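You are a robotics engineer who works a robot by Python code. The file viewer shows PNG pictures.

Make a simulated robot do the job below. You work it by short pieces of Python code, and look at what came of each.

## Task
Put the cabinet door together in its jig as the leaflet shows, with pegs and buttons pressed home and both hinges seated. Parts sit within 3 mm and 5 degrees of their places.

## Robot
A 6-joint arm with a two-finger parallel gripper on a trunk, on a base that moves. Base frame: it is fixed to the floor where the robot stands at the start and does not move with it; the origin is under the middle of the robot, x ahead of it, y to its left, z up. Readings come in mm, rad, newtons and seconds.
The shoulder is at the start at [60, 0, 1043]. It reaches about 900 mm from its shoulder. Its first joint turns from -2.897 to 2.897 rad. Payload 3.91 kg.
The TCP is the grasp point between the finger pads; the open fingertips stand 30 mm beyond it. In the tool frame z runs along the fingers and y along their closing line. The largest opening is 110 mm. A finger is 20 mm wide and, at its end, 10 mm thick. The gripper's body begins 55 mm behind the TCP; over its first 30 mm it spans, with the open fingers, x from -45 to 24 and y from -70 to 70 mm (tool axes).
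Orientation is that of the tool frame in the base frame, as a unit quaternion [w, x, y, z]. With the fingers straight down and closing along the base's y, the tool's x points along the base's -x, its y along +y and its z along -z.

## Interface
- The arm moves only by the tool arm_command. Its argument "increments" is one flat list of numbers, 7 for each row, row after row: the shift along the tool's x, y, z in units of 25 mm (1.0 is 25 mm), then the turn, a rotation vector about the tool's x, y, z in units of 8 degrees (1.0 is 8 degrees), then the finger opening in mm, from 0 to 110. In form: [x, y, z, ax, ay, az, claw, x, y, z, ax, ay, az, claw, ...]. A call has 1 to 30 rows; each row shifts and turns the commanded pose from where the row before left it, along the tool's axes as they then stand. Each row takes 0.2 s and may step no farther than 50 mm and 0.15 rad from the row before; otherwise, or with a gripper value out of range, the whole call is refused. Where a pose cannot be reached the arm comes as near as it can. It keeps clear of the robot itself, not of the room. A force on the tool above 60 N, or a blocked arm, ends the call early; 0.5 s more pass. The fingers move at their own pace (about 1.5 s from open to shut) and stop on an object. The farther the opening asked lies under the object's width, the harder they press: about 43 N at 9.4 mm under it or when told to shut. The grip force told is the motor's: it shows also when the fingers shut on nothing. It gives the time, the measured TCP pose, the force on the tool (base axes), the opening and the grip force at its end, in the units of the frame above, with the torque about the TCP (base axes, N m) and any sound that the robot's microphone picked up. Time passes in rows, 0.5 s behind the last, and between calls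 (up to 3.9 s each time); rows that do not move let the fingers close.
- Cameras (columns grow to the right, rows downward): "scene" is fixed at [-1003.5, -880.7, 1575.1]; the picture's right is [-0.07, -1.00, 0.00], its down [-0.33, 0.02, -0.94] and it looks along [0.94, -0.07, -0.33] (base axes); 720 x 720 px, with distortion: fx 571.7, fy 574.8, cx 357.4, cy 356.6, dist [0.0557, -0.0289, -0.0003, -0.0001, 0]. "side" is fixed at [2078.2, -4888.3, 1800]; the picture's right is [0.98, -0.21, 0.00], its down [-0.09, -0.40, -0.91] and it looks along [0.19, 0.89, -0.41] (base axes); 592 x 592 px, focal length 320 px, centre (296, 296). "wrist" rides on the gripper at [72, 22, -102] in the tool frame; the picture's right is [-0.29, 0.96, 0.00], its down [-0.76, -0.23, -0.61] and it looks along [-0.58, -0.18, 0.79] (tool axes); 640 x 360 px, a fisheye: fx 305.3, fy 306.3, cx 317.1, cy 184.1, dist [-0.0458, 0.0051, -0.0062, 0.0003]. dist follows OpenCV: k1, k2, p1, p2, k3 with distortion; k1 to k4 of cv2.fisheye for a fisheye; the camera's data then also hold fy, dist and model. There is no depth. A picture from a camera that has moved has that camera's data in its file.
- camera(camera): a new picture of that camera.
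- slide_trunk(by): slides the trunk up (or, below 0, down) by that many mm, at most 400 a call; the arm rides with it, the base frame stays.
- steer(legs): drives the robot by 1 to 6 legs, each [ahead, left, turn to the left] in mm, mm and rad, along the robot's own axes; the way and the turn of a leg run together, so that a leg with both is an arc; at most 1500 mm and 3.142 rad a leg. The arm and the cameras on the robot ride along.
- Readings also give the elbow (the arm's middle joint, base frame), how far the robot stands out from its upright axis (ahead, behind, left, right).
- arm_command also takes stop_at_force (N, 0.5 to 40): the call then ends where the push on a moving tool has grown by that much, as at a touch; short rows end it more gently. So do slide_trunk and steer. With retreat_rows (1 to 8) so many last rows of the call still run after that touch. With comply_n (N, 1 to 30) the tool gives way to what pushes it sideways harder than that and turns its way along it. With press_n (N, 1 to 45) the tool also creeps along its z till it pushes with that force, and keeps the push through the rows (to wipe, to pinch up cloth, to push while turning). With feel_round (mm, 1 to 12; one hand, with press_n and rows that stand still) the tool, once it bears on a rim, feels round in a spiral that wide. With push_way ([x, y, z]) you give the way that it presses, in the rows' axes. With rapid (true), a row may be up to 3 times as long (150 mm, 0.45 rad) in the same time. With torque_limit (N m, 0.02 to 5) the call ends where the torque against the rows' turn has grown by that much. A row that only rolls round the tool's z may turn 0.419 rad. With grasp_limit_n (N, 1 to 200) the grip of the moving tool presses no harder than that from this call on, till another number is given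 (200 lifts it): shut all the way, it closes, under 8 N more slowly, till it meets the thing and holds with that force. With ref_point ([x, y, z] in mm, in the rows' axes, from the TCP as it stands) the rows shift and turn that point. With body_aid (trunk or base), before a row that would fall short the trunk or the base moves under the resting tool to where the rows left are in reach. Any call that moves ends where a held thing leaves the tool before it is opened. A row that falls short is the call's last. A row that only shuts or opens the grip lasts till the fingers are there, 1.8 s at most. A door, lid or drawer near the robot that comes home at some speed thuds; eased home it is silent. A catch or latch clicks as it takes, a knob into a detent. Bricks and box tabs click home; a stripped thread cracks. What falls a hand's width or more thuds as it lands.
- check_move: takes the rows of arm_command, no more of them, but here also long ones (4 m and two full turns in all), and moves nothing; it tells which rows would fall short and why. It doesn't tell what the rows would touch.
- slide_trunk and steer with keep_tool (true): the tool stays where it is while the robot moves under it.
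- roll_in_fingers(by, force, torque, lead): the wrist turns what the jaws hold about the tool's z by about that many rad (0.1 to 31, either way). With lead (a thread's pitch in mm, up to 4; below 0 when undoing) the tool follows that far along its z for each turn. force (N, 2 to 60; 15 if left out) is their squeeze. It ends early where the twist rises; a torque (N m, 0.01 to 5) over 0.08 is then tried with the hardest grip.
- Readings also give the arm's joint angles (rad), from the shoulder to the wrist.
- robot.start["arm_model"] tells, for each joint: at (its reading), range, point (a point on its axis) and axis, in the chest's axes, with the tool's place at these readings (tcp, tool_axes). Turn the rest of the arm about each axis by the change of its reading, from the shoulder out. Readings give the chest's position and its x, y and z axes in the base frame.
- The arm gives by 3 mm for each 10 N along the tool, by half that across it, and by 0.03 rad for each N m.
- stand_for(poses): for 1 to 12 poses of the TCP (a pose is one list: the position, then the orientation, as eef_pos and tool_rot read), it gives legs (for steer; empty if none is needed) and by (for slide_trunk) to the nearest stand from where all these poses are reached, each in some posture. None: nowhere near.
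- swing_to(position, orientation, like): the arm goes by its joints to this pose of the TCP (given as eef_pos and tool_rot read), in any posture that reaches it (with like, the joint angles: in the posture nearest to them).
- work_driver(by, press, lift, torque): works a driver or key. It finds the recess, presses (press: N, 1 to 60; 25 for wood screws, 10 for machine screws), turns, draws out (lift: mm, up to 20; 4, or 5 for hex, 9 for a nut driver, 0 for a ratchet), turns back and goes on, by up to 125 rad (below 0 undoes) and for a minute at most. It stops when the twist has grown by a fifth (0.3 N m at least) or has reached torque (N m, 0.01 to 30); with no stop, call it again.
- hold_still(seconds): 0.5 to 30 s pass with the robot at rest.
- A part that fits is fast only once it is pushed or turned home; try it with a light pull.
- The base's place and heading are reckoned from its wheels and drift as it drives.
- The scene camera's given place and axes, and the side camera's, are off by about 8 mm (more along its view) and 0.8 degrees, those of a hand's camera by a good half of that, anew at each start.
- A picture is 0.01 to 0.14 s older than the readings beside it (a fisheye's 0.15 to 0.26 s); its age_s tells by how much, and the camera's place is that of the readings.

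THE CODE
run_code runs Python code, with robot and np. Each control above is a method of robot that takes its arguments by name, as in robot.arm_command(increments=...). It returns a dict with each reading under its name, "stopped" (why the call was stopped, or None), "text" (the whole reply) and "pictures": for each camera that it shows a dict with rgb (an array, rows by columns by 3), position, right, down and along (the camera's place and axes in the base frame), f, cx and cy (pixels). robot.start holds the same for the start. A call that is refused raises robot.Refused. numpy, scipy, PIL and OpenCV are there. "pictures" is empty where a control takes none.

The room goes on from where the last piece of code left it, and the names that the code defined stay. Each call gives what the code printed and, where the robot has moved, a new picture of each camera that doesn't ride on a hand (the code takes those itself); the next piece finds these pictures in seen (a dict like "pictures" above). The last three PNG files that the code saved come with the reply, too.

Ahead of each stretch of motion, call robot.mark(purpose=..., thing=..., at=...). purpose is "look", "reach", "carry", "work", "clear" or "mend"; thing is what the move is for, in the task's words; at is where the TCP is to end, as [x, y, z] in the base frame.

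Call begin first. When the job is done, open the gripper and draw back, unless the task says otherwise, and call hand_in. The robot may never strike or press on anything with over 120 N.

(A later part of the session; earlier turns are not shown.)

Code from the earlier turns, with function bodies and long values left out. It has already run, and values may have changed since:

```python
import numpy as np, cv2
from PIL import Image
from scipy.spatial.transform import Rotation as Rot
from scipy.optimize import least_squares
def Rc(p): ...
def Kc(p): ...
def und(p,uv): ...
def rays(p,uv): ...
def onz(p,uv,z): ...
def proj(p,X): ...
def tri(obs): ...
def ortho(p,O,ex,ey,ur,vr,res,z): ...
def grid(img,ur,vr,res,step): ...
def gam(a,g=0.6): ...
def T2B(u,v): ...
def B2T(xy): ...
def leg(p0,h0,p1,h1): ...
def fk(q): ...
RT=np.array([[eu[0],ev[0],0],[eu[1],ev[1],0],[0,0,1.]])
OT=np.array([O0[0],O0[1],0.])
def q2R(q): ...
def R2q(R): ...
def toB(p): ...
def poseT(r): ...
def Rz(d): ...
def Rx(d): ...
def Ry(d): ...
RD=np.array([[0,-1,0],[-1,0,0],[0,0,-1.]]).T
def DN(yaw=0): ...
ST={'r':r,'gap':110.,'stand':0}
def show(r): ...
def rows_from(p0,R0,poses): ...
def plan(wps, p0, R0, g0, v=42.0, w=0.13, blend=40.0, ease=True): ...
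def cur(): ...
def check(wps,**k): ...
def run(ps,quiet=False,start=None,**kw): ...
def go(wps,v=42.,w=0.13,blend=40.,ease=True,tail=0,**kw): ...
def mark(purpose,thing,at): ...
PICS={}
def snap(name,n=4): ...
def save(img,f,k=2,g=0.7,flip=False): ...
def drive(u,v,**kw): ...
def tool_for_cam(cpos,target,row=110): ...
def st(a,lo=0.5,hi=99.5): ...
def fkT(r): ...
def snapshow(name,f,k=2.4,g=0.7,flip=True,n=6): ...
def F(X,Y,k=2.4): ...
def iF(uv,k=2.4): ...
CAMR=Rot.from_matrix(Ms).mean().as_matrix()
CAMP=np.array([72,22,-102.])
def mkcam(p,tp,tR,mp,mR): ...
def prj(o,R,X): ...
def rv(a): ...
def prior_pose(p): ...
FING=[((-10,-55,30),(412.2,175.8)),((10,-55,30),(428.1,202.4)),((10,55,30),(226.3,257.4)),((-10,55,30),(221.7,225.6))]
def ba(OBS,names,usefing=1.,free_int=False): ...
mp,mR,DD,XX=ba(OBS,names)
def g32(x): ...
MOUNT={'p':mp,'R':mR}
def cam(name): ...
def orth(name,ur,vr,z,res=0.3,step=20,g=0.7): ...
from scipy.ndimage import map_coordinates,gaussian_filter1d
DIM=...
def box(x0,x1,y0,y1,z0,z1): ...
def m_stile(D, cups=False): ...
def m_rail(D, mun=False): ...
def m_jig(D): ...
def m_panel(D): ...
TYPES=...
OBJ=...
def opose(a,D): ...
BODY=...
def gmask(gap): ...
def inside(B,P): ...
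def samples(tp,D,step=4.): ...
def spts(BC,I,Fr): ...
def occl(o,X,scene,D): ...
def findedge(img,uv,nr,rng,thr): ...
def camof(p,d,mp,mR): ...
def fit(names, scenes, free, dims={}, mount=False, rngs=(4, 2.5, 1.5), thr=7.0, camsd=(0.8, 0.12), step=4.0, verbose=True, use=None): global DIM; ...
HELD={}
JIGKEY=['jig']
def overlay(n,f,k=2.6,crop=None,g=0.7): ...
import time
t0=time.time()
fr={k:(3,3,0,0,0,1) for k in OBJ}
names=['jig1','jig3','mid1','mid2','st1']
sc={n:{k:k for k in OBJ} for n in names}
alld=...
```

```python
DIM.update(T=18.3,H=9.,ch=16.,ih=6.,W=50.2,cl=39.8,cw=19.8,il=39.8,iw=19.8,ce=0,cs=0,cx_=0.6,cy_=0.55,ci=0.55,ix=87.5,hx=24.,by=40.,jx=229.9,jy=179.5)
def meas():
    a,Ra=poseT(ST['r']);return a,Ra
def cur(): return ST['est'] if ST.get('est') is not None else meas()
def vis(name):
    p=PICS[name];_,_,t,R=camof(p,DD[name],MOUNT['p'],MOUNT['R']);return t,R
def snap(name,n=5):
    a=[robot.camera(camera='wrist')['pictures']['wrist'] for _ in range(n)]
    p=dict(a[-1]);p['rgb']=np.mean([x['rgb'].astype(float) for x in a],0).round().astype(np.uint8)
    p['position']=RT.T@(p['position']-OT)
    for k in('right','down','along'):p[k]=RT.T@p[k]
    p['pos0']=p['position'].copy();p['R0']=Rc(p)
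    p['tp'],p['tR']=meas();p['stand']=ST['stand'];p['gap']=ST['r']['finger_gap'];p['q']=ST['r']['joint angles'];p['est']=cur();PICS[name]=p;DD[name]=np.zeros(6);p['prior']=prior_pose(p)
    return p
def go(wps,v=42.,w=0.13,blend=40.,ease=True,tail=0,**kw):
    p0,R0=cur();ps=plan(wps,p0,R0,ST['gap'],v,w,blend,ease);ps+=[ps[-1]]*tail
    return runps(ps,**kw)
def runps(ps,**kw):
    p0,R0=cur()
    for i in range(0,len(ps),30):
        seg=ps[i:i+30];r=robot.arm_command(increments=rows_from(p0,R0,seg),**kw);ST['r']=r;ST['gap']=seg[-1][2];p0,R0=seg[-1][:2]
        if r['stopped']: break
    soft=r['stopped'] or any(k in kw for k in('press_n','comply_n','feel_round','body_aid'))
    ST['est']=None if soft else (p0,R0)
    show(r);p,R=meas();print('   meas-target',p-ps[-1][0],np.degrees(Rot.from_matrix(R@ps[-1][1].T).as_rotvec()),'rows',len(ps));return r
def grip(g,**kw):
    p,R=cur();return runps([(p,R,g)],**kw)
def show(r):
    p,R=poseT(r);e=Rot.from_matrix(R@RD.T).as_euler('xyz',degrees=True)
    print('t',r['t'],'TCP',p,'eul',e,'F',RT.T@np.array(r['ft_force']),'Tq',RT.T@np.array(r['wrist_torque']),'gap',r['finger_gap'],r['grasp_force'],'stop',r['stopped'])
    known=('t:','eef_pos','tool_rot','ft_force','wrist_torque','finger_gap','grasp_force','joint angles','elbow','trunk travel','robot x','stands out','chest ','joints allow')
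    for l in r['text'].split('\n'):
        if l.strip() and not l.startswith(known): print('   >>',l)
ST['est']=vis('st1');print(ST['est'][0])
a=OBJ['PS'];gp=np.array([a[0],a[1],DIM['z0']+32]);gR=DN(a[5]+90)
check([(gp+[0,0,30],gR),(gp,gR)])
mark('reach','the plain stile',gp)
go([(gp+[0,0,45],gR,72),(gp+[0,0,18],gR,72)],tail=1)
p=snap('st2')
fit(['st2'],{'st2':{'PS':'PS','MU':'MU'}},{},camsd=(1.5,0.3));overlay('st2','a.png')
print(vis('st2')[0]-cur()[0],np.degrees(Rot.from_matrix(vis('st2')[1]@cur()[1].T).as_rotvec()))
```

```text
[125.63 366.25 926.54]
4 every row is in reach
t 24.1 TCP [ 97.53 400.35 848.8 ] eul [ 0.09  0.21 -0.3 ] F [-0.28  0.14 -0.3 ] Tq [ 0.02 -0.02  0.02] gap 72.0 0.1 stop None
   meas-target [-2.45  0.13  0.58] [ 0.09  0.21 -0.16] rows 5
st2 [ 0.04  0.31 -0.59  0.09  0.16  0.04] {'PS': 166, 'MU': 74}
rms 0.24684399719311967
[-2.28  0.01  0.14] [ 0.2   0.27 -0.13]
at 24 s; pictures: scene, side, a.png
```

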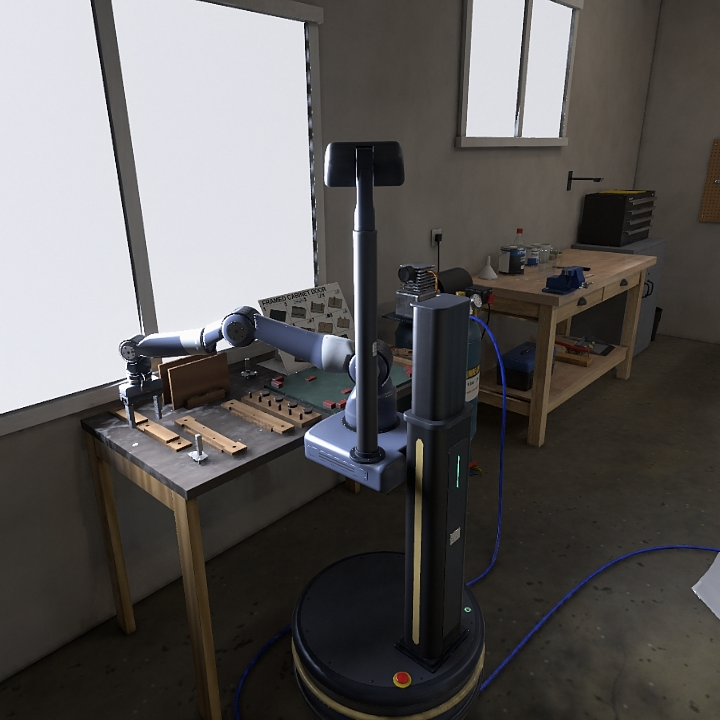

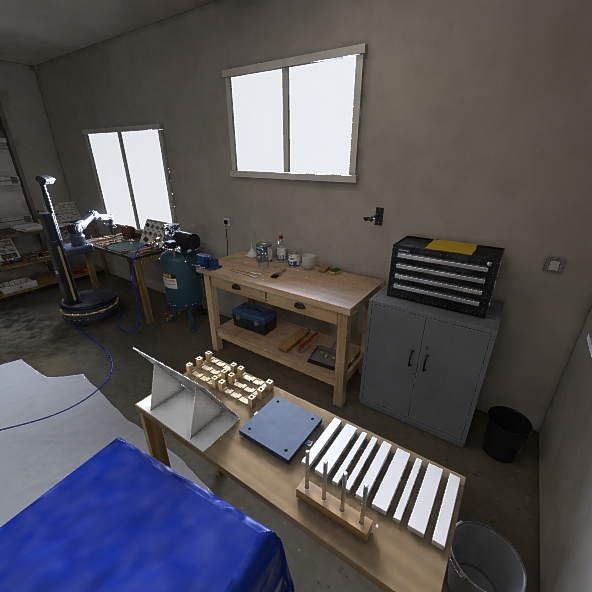

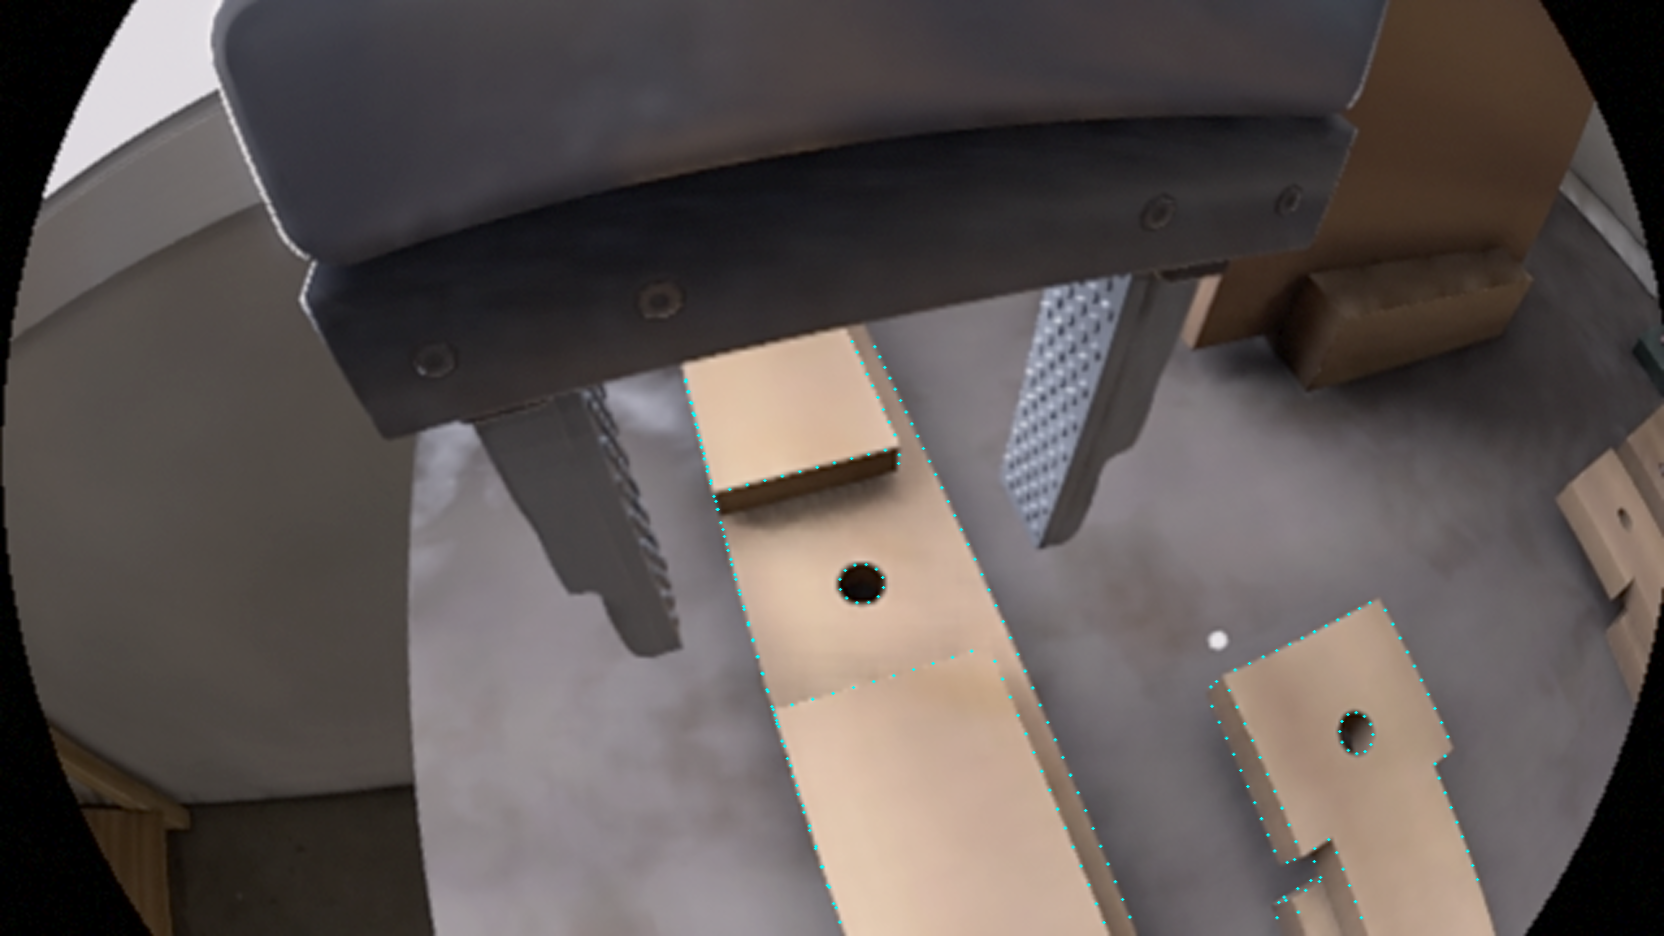

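```python
print(ST['r']['text'])
for n in ['jig1','jig3','mid1','mid2','st1','st2']:
    p=PICS[n];t,R=vis(n);c=p['pos0']-p['R0']@CAMR.T@CAMP
    print(n,p['q'],'vis',t,'eef',p['tp']-t,'cam',c-t,'fk',p.get('fk',fkT(ST['r'])[0])-t,'rot eef',np.degrees(Rot.from_matrix(p['tR']@R.T).as_rotvec()),'cam',np.degrees(Rot.from_matrix(p['R0']@CAMR.T@R.T).as_rotvec()))
p=snap('st2b');fit(['st2b'],{'st2b':{'PS':'PS','MU':'MU'}},{},camsd=(1.5,0.3));print(vis('st2b')[0]-vis('st2')[0])
```

```text
t: 24.1
eef_pos: [602.7, -340.9, 848.8]
tool_rot: [0.0, -0.375, 0.927, 0.002]
ft_force: [-0.1, 0.3, -0.3]
wrist_torque: [0.0, -0.03, 0.02]
finger_gap: 72.0
grasp_force: 0.1
joint angles: [-0.562, 1.405, 0.0, 0.307, 0.0, 1.424, 0.564]
elbow: [525.9, -663.2, 1130.3]
joints allow a turn about the tool's z of: [2.443, -3.491]
trunk travel left (down, up): [-483.0, 107.0]
robot x, y, heading: [395.8, -1049.9, 0.771]
stands out: [692.0, 296.0, 421.0, 296.0]
chest position: [397.8, -1047.3, 1044.3]
chest axes: [[0.7176, 0.6965, -0.0012], [-0.6965, 0.7176, -0.0013], [-0.0001, 0.0018, 1.0]]
jig1 [1.08, 0.489, 0.0, 1.312, 0.138, 1.234, -1.173] vis [ 879.35   70.75 1069.62] eef [ 0.79 -0.95 -0.22] cam [-0.43  0.53  0.76] fk [-781.94  329.28 -219.08] rot eef [-0.02 -0.08 -0.14] cam [ 0.   -0.08 -0.06]
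jig3 [0.543, 0.527, 0.0, 1.396, 0.002, 1.213, -0.684] vis [ 702.07  215.84 1023.61] eef [ 0.05  0.3  -1.41] cam [-0.15 -0.33 -0.28] fk [-0.53  2.03  1.04] rot eef [0.08 0.11 0.1 ] cam [-0.04  0.09  0.01]
mid1 [-0.147, 0.452, 0.0, 1.494, -0.002, 1.199, 0.14] vis [ 399.38  248.02 1026.1 ] eef [0.2  1.24 0.1 ] cam [-0.11  0.61  0.17] fk [-0.4   0.38  1.85] rot eef [ 0.02 -0.01  0.09] cam [-0.02 -0.12 -0.05]
mid2 [-0.44, 0.773, 0.0, 1.051, 0.0, 1.318, 0.433] vis [ 227.77  319.53 1005.89] eef [-0.13  0.2   0.21] cam [-0.33 -1.07 -0.48] fk [-0.34 -0.56  0.35] rot eef [-0.05 -0.12  0.01] cam [-0.04  0.08  0.03]
st1 [-0.553, 1.122, 0.0, 0.646, 0.0, 1.368, 0.555] vis [125.63 366.25 926.54] eef [-0.13  0.19  0.66] cam [ 0.34 -0.28  0.42] fk [-0.1  -0.42  1.2 ] rot eef [-0.    0.15 -0.01] cam [0.15 0.06 0.01]
st2 [-0.562, 1.405, 0.0, 0.307, 0.0, 1.424, 0.564] vis [ 97.71 400.22 848.36] eef [-0.17  0.13  0.44] cam [ 0.29 -0.73  0.8 ] fk [-0.29 -0.19  2.18] rot eef [-0.11 -0.05 -0.03] cam [-0.08 -0.26 -0.06]
st2b [ 0.04  0.31 -0.58  0.09  0.16  0.04] {'PS': 166, 'MU': 73}
rms 0.24658576947630254
[ 0. -0.  0.]
at 24 s; pictures: none, as the robot has not moved
```

```python
ST['est']=vis('st2')
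go([(gp,gR,72)],v=8,tail=1)
p=snap('st3');fit(['st3'],{'st3':{'PS':'PS','MU':'MU'}},{},camsd=(1.5,0.3))
def dvis(n):
    t,R=vis(n);e=PICS[n]['est'];print('vis',t,'-est',t-e[0],np.degrees(Rot.from_matrix(R@e[1].T).as_rotvec()),'q',PICS[n]['q'])
dvis('st3')
grip(0)
p=snap('st4');save(p['rgb'],'a.png',2.4,flip=True)
```

```text
t 25.2 TCP [102.07 399.27 829.5 ] eul [ 0.11 -0.04  0.17] F [ 1.06  0.37 -0.1 ] Tq [0.01 0.01 0.  ] gap 72.0 0.2 stop None
   meas-target [ 2.09 -0.95 -0.72] [ 0.11 -0.04  0.31] rows 5
st3 [-0.52  0.43  1.55  0.19  0.11 -0.5 ] {'PS': 126, 'MU': 76}
rms 0.2822508626501057
vis [101.1  399.93 831.39] -est [ 1.12 -0.28  1.18] [ 0.26  0.11 -0.12] q [-0.559, 1.424, 0.0, 0.326, 0.0, 1.388, 0.552]
t 26.3 TCP [101.71 399.62 829.8 ] eul [-0.15 -0.06  0.32] F [-0.14 -0.43 -0.2 ] Tq [0.03 0.03 0.03] gap 49.5 42.8 stop None
   >> mean force: [-0.04, -0.16, 0.53]
   meas-target [ 1.73 -0.6  -0.42] [-0.15 -0.06  0.46] rows 1
at 26 s; pictures: scene, side, a.png
```

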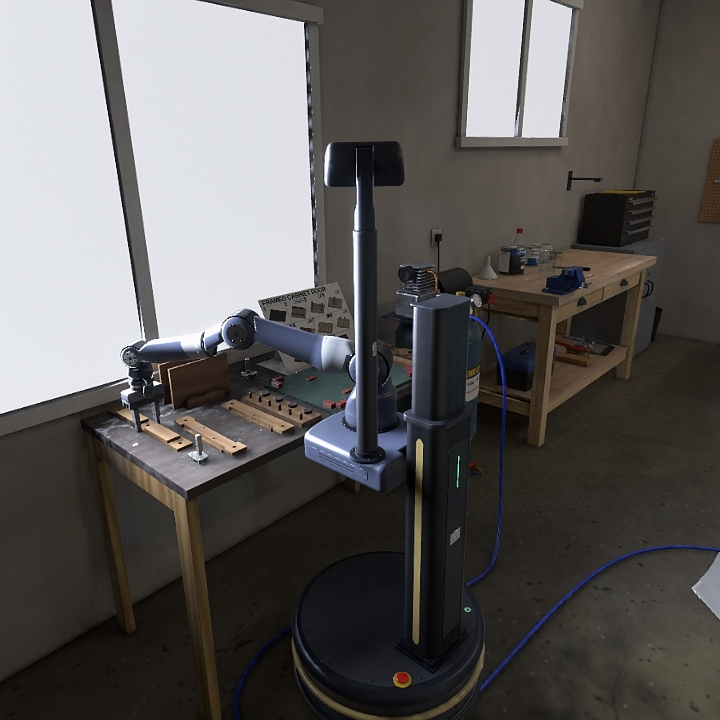

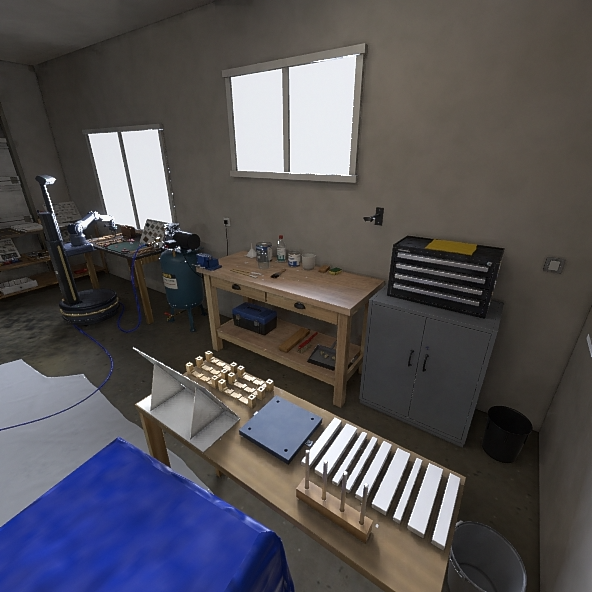

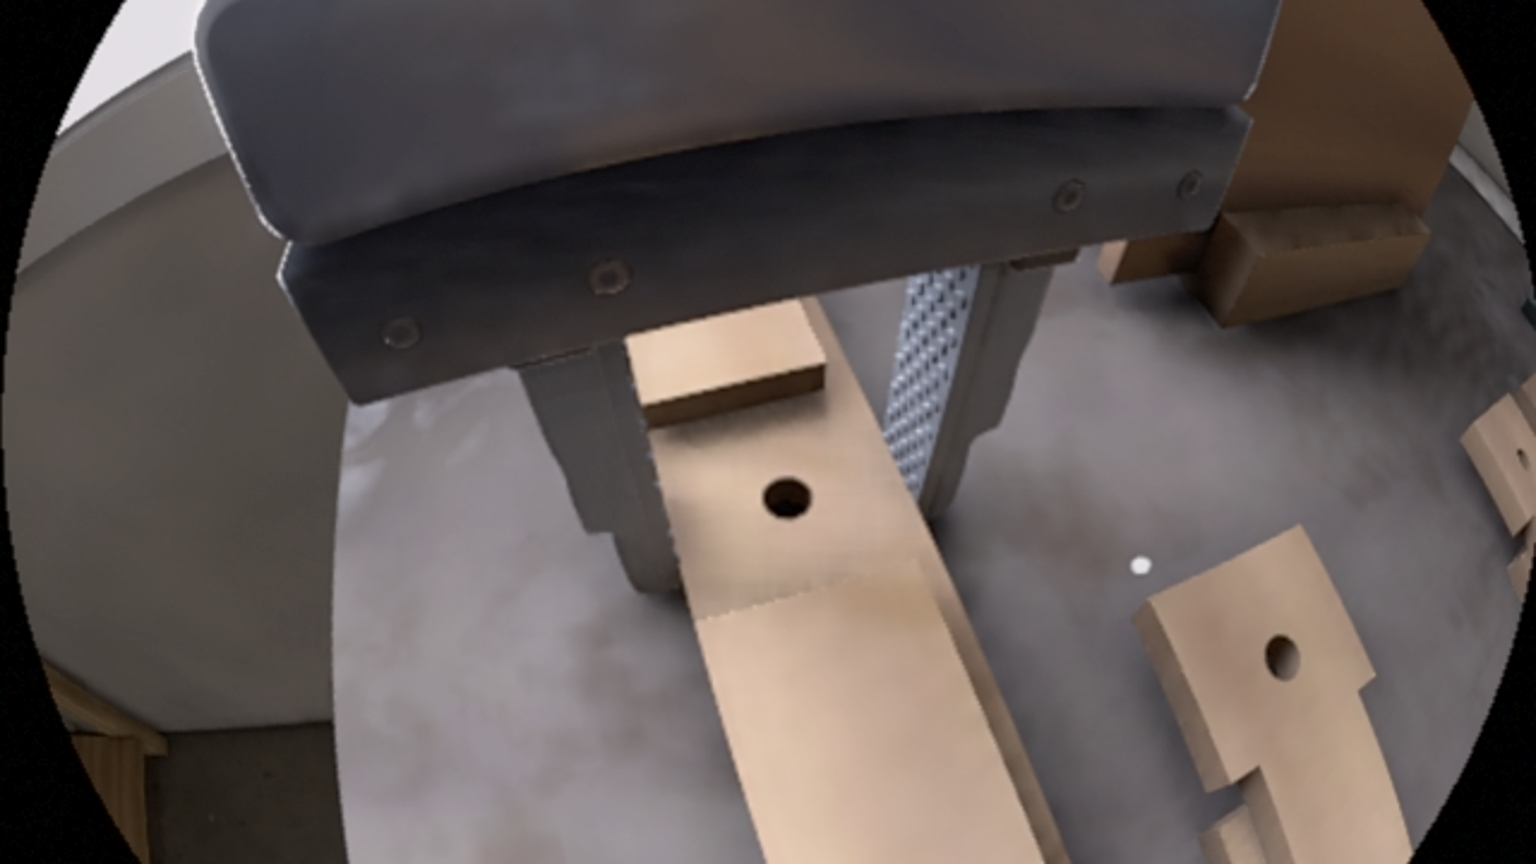

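```python
def jpose(a):
    t,R=opose(OBJ[JIGKEY[0]],DIM);return t+R@np.array(a[:3],float),R@Rz(a[5])@rv([a[3],a[4],0])
def hold(key,t,R,tp,tR):
    HELD[key]=tR.T@R;OBJ[key]=list(tR.T@(t-tp))+[0,0,0]
def inhand(key):
    a=OBJ[key];return np.array(a[:3]),HELD[key]@Rz(a[5])@rv([a[3],a[4],0])
def toolfor(key,t,R):
    a,Ra=inhand(key);tR=R@Ra.T;return t-tR@a,tR
def jloc(t,R):
    tj,Rj=opose(OBJ[JIGKEY[0]],DIM);return np.r_[Rj.T@(t-tj),Rot.from_matrix(Rj.T@R).as_euler('xyz',degrees=True)]
def heldpose(key,tp,tR): a,Ra=inhand(key);return tp+tR@a,tR@Ra
OBST={'panels':(205,435,435,525,790,945),'hingeA':(60,135,65,150,790,890),'hingeB':(525,610,470,570,790,890),'pegs':(395,492,35,345,790,838)}
def clearance(ps,key=None,tp=None,skip=()):
    pts=[(x,y,z) for x in(-45,24) for y in(-70,0,70) for z in(-55,-85,-130)]+[(x,y,z) for x in(55,95) for y in(0,45) for z in(-90,-130)]
    best={}
    x,y,h=ST['r']['robot x, y, heading'];b=B2T((x,y));O=dict(OBST);O['chest']=(b[0]-160,b[0]+160,b[1]-130,b[1]+185,ST['r']['chest position'][2]-260,ST['r']['chest position'][2]-160);O['armbase']=(b[0]-80,b[0]+80,b[1]-20,b[1]+140,800,ST['r']['chest position'][2]+80)
    for i,(p,R,g) in enumerate(ps):
        X=p+np.array(pts+[(x,s_*(g/2+y),30) for x in(-10,10) for y in(0,10) for s_ in(-1,1)],float)@R.T
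        if key:
            t,Ro=heldpose(key,p,R);I,Fr,_=samples(tp,DIM,15.);X=np.r_[X,t+spts(TYPES[tp](DIM),I,Fr)@Ro.T]
        for k,o in O.items():
            if k in skip: continue
            lo=np.array(o[0::2]);hi=np.array(o[1::2]);d=np.linalg.norm(np.maximum(0,np.maximum(lo-X,X-hi)),axis=1).min()
            if d<best.get(k,(1e9,))[0]: best[k]=(round(d),i)
        # leaflet
        e1=np.array([np.cos(np.radians(-1.2)),np.sin(np.radians(-1.2)),0]);e2=np.array([0.01,0.5,0.866]);q=X-np.array([660,396,800.])
        d=np.linalg.norm(q-np.clip(q@e1,0,430)[:,None]*e1-np.clip(q@e2,0,305)[:,None]*e2,axis=1).min()
        if d<best.get('leaflet',(1e9,))[0]: best['leaflet']=(round(d),i)
    print('clearance',best)
def trial(wps,key=None,tp=None,skip=(),**k):
    ps=plan(wps,*cur(),ST['gap'],**k);clearance(ps,key,tp,skip);check(wps,**k)
tp_,tR_=vis('st3');ST['est']=(tp_,tR_)
hold('@PS',*opose(OBJ['PS'],DIM),tp_,tR_);OBJ['@PS'][1]=0
fit(['st4'],{'st4':{'PS':'@PS'}},{'@PS':(1,1,1,0.5,0.5,0.5)},camsd=(0,0))
ht,hR=toolfor('@PS',*jpose([0,-122,50,0,0,0]));print(ht)
wps=[((100,395,890),DN(0)),((200,250,935),DN(32)),((470,140,925),DN(68)),(ht+[-30,0,12],hR),(ht,hR)]
trial(wps,'@PS','PS')
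```

```text
@PS [-0.46 -0.49 32.25 -0.13  0.16 -0.31] sd [0.2  0.1  0.25 0.28 0.24 0.11]
st4 [0. 0. 0. 0. 0. 0.] {'PS': 103}
rms 0.25376935384726557
[756.97  75.4  891.72]
clearance {'panels': (30, 1), 'hingeA': (4, 2), 'hingeB': (269, 11), 'pegs': (36, 18), 'chest': (102, 11), 'armbase': (146, 16), 'leaflet': (280, 15)}
21 every row is in reach
at 26 s; pictures: scene, side
```

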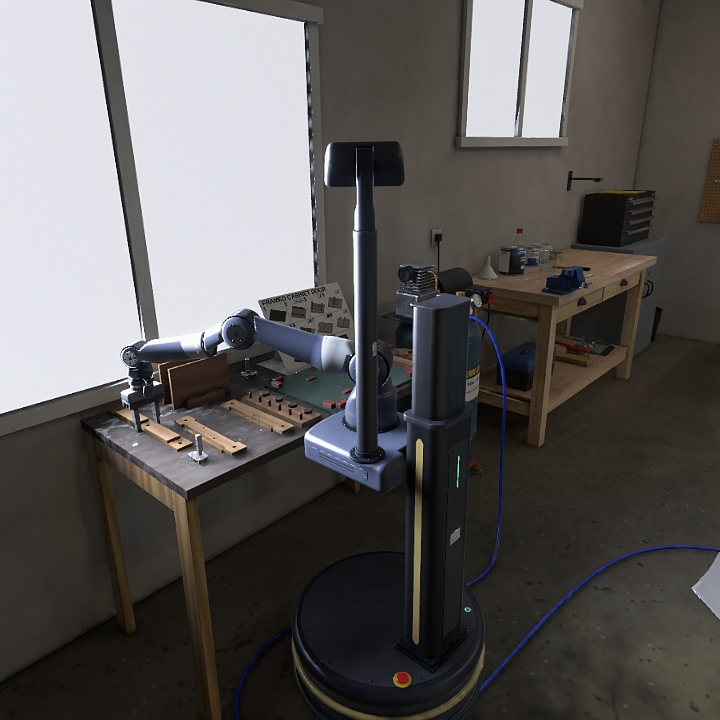

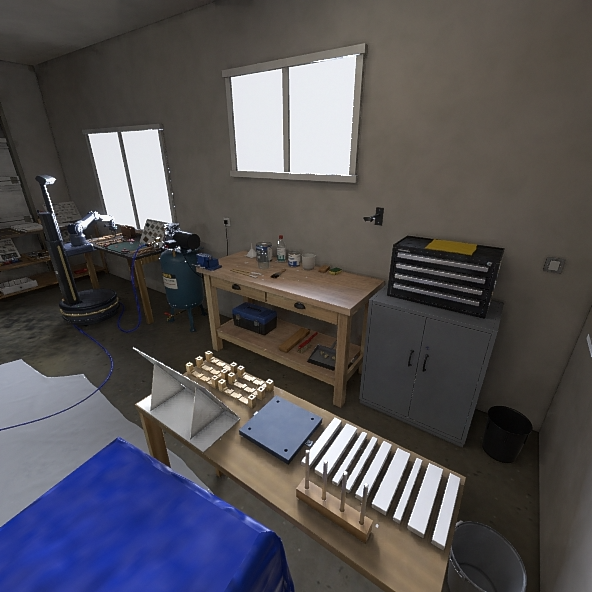

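```python
wps=[((101,394,945),DN(0)),((215,262,965),DN(32)),((470,140,940),DN(68)),(ht+[-30,0,14],hR),(ht,hR)]
trial(wps,'@PS','PS',v=36,w=0.11)
mark('carry','the plain stile',ht-[0,0,50])
go(wps,v=36,w=0.11,tail=1)
p=snap('ps1')
sc={'ps1':{'jig':'jig','PS':'@PS','LR':'LR'}}
fit(['ps1'],sc,{'@PS':(1,1,1,1,1,0.5)},camsd=(1.5,0.3),rngs=(5,3,2,1.5));dvis('ps1');overlay('ps1','a.png')
print(jloc(*heldpose('@PS',*vis('ps1'))))
```

```text
clearance {'panels': (34, 1), 'hingeA': (32, 4), 'hingeB': (272, 14), 'pegs': (41, 23), 'chest': (106, 15), 'armbase': (145, 21), 'leaflet': (284, 20)}
26 every row is in reach
t 32.7 TCP [756.78  79.5  892.3 ] eul [ 0.02  0.26 89.75] F [ 0.19  1.77 -1.7 ] Tq [-0.03 -0.    0.01] gap 49.5 42.1 stop None
   meas-target [-0.19  4.1   0.58] [-0.27 -0.07  0.51] rows 27
@PS [-0.47 -0.59 32.28 -0.07  0.32 -0.3 ] sd [0.2  0.11 0.26 0.33 0.29 0.13]
ps1 [ 2.07 -1.28 -2.1   0.4  -0.15 -0.24] {'jig': 140, 'PS': 107}
rms 0.3089851095371766
vis [759.04  78.66 890.42] -est [ 2.07  3.26 -1.3 ] [ 0.09 -0.27  0.24] q [0.845, 0.602, 0.0, 1.768, -0.005, 0.773, -2.409]
[   2.15 -118.56   48.67    0.15   -0.11    0.25]
at 33 s; pictures: scene, side, a.png
```

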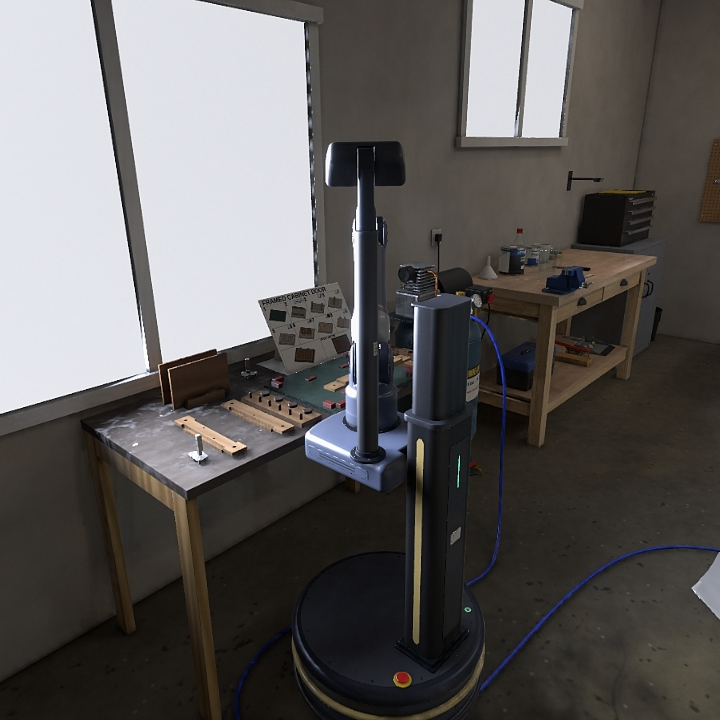

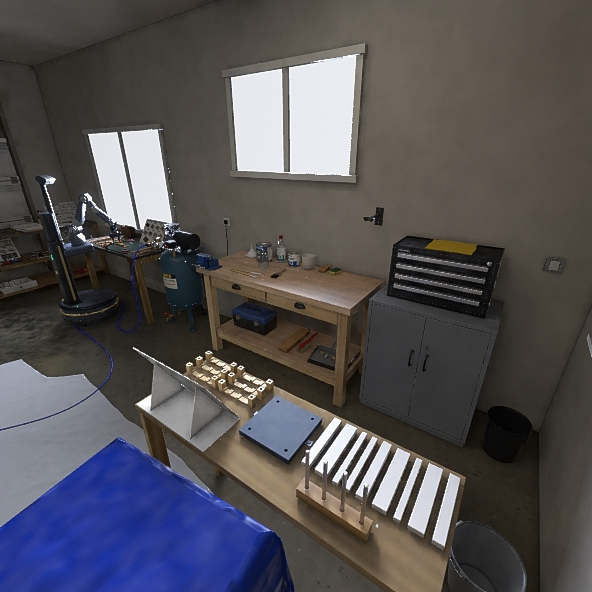

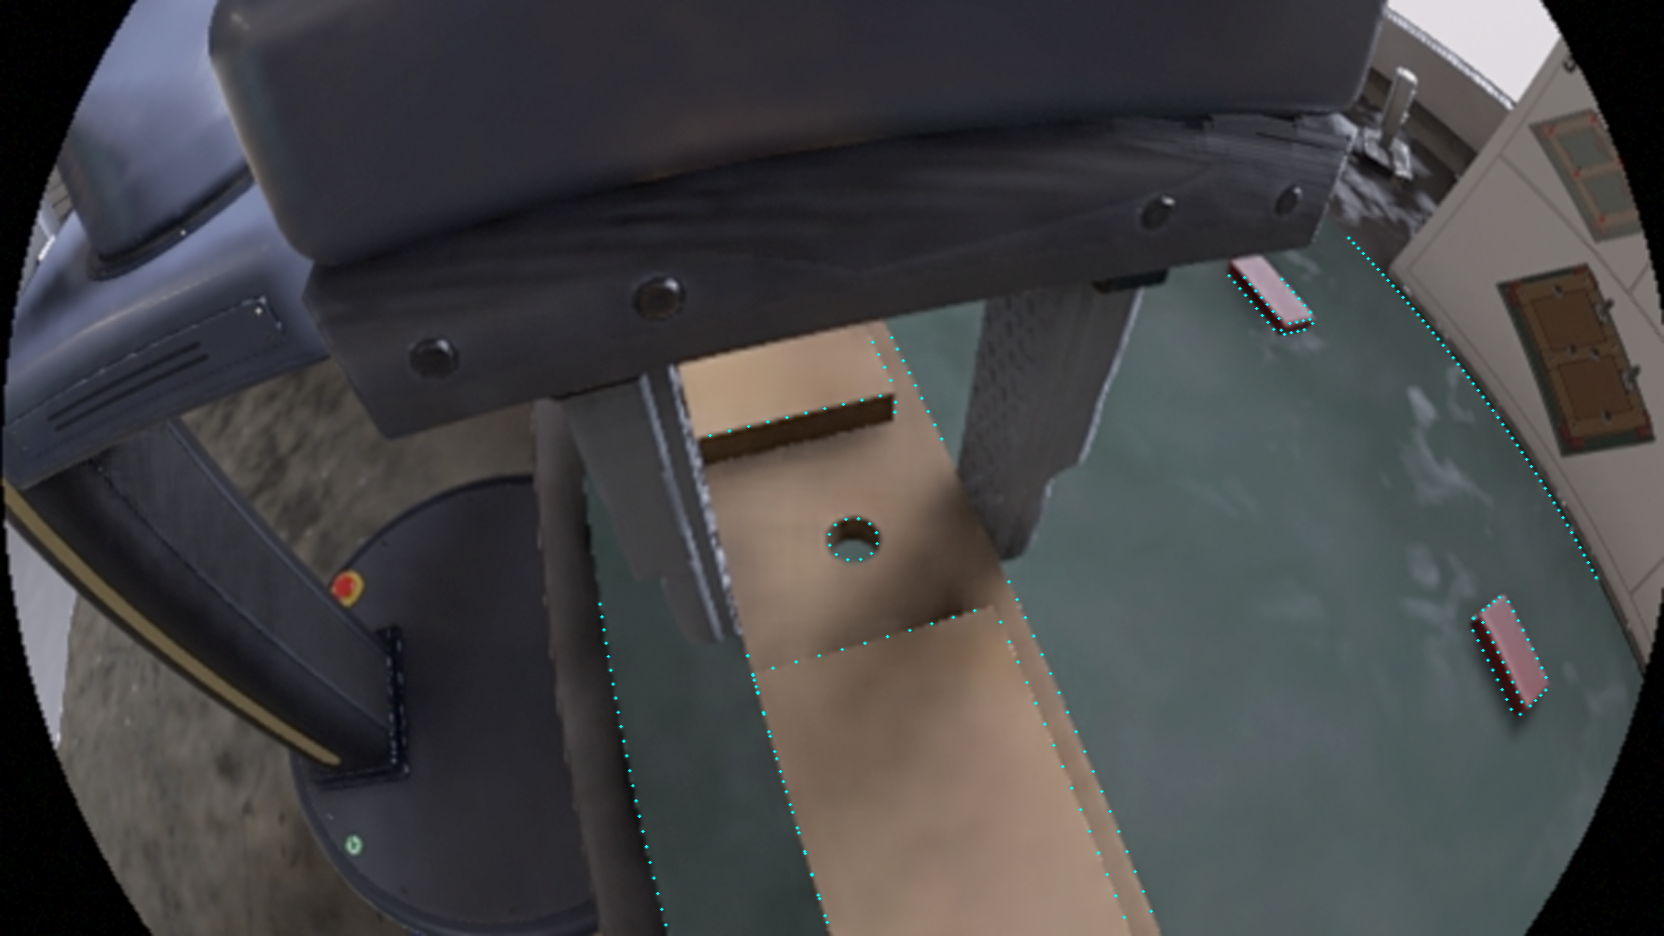

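```python
ST['est']=vis('ps1')
def jt(key,a): return toolfor(key,*jpose(a))
def jnow(key): return jloc(*heldpose(key,*meas()))
def Fj(r=None):
    r=r or ST['r'];_,Rj=opose(OBJ[JIGKEY[0]],DIM);return Rj.T@RT.T@np.array(r['ft_force']),Rj.T@RT.T@np.array(r['wrist_torque'])
go([jt('@PS',[4.5,-122,28,0,-2.2,0]),jt('@PS',[4.5,-122,16.5,0,-2.2,0])],v=12,blend=5,stop_at_force=5)
print(jnow('@PS'),Fj())
if not ST['r']['stopped']:
    go([jt('@PS',[-4,-122,16.5,0,-2.2,0])],v=1.2,ease=False,stop_at_force=3)
    print(jnow('@PS'),Fj())
```

```text
t 34.3 TCP [760.03  73.39 860.9 ] eul [-1.76  0.62 89.33] F [-0.36  0.49 -1.6 ] Tq [-0.01 -0.04 -0.01] gap 49.5 43.0 stop None
   meas-target [-0.13 -1.89  2.66] [-0.56  0.51  0.11] rows 4
[   4.12 -124.22   19.15   -0.57   -1.7     0.13] (array([-0.37,  0.48, -1.6 ]), array([-0.01, -0.04, -0.01]))
t 36.3 TCP [754.29  74.1  860.9 ] eul [-1.76  0.62 89.48] F [-0.57  0.28 -1.5 ] Tq [0.02 0.04 0.02] gap 49.5 42.7 stop stopped in row 7: the force on the tool changed by as much as was asked; the commanded pose now lies on the row's line, as far along as the tool got
   >> stopped in row 7: the force on the tool changed by as much as was asked; the commanded pose now lies on the row's line, as far along as the tool got
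   meas-target [ 2.63 -1.32  2.66] [-0.57  0.51  0.26] rows 8
[  -1.63 -123.6    19.15   -0.57   -1.69    0.28] (array([-0.57,  0.27, -1.5 ]), array([0.02, 0.04, 0.02]))
at 36 s; pictures: scene, side
```

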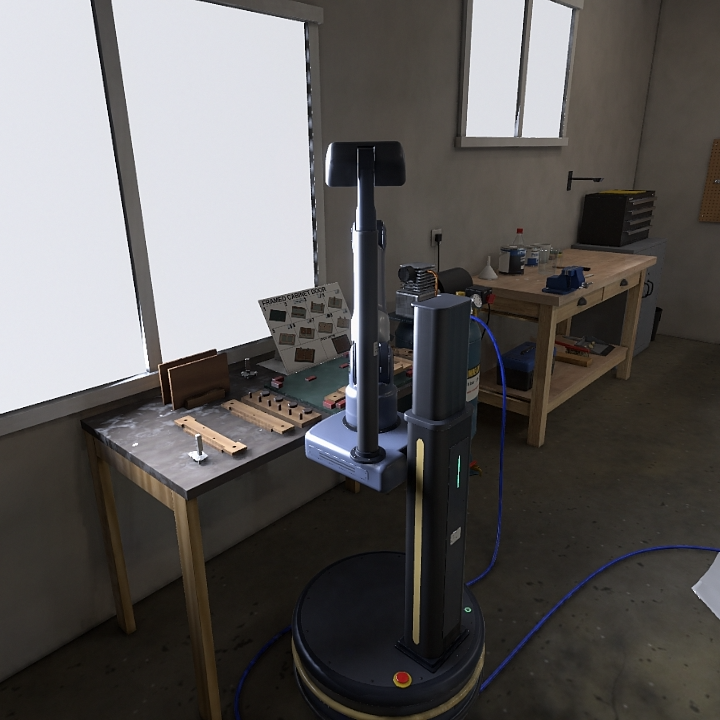

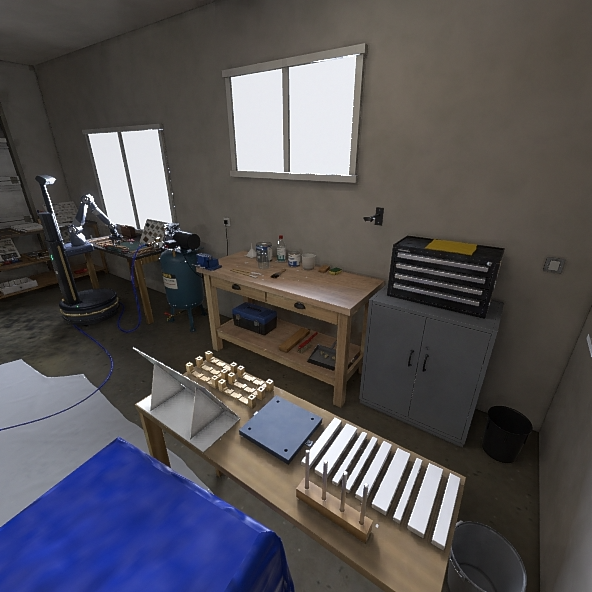

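```python
p=snap('ps2')
fit(['ps2'],{'ps2':{'jig':'jig','PS':'@PS'}},{'@PS':(1,1,1,1,1,0.5)},camsd=(1.5,0.15),rngs=(5,3,2,1.5));dvis('ps2');overlay('ps2','a.png')
print(jloc(*heldpose('@PS',*vis('ps2'))), jloc(*heldpose('@PS',*fkT(ST['r']))))
save(seen['scene']['rgb'][360:430,290:420],'b.png',10)
```

```text
@PS [-0.36 -0.5  32.12 -0.09  0.28 -0.29] sd [0.2  0.11 0.27 0.33 0.29 0.13]
ps2 [ 1.31  0.52 -1.28 -0.05  0.01 -0.11] {'jig': 117, 'PS': 106}
rms 0.34382151733064686
vis [755.42  75.34 859.81] -est [ 1.13  1.24 -1.09] [-0.02 -0.01 -0.21] q [0.834, 0.663, 0.0, 1.81, -0.047, 0.654, -2.36]
[  -0.41 -122.44   18.22   -0.61   -1.75    0.08] [  -1.   -121.32   19.22   -0.64   -1.72    0.15]
at 36 s; pictures: a.png, b.png
```

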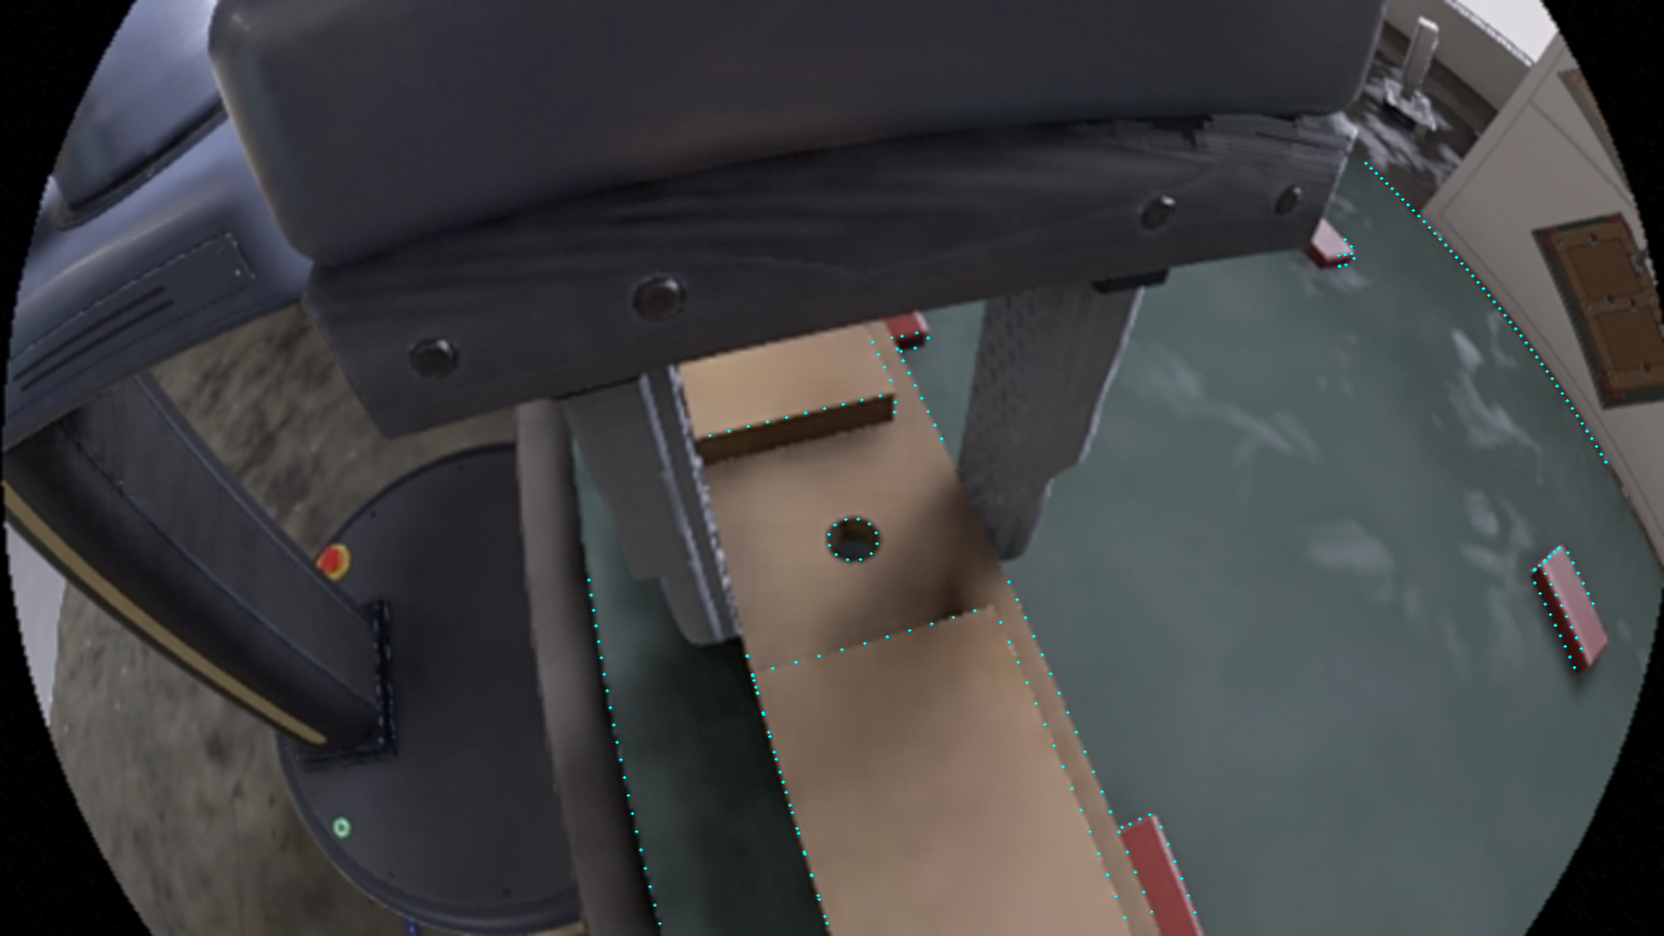

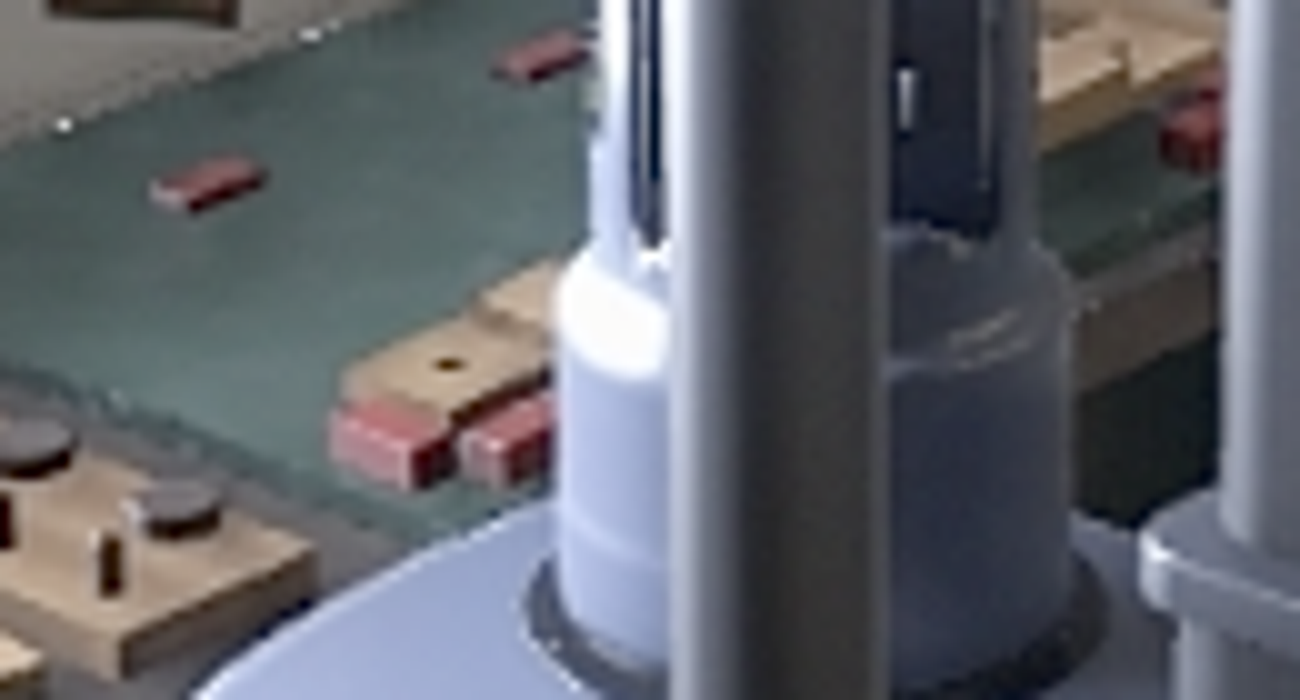

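```python
ST['est']=vis('ps2')
go([jt('@PS',[-0.6,-122.5,10,0,0,0])],v=2.5,w=0.008,ease=False,stop_at_force=7)
print(jnow('@PS'),Fj())
if not ST['r']['stopped']:
    go([jt('@PS',[-0.3,-125.6,9.5,0,0,0])],v=1.2,ease=False,stop_at_force=4)
    print(jnow('@PS'),Fj())
p=snap('ps3')
fit(['ps3'],{'ps3':{'jig':'jig','PS':'@PS'}},{'@PS':(1,1,1,1,1,0.5)},camsd=(1.5,0.15),rngs=(5,3,2,1.5));dvis('ps3');overlay('ps3','a.png')
print(jloc(*heldpose('@PS',*vis('ps3'))))
```

```text
t 37.6 TCP [755.76  75.32 854.3 ] eul [-0.36 -0.03 89.24] F [ 0.91  0.51 -1.9 ] Tq [-0.    0.01  0.01] gap 49.5 42.7 stop None
   meas-target [-0.44  0.4   2.7 ] [ 0.05 -0.34  0.03] rows 5
[  -0.86 -122.08   12.7     0.05   -0.33    0.03] (array([ 0.9 ,  0.52, -1.9 ]), array([-0.  ,  0.01,  0.01]))
t 38.6 TCP [755.54  70.51 850.8 ] eul [-0.36 -0.03 89.24] F [-0.43  0.56 -2.5 ] Tq [ 0.04 -0.02 -0.01] gap 49.5 42.6 stop None
   meas-target [-0.92 -1.3  -0.3 ] [ 0.05 -0.34  0.03] rows 3
[  -1.01 -126.89    9.2     0.05   -0.33    0.03] (array([-0.44,  0.55, -2.5 ]), array([ 0.04, -0.02, -0.01]))
@PS [-0.32 -0.48 32.07 -0.09  0.28 -0.29] sd [0.2  0.11 0.27 0.33 0.29 0.13]
ps3 [ 1.08  1.92 -0.52 -0.05  0.   -0.02] {'jig': 103, 'PS': 104}
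rms 0.3157818869946696
vis [756.23  73.48 850.74] -est [-0.22  1.67 -0.36] [ 0.08 -0.32  0.01] q [0.857, 0.688, 0.0, 1.81, -0.002, 0.641, -2.416]
[  -0.33 -123.91    9.19    0.09   -0.32    0.01]
at 39 s; pictures: scene, side, a.png
```

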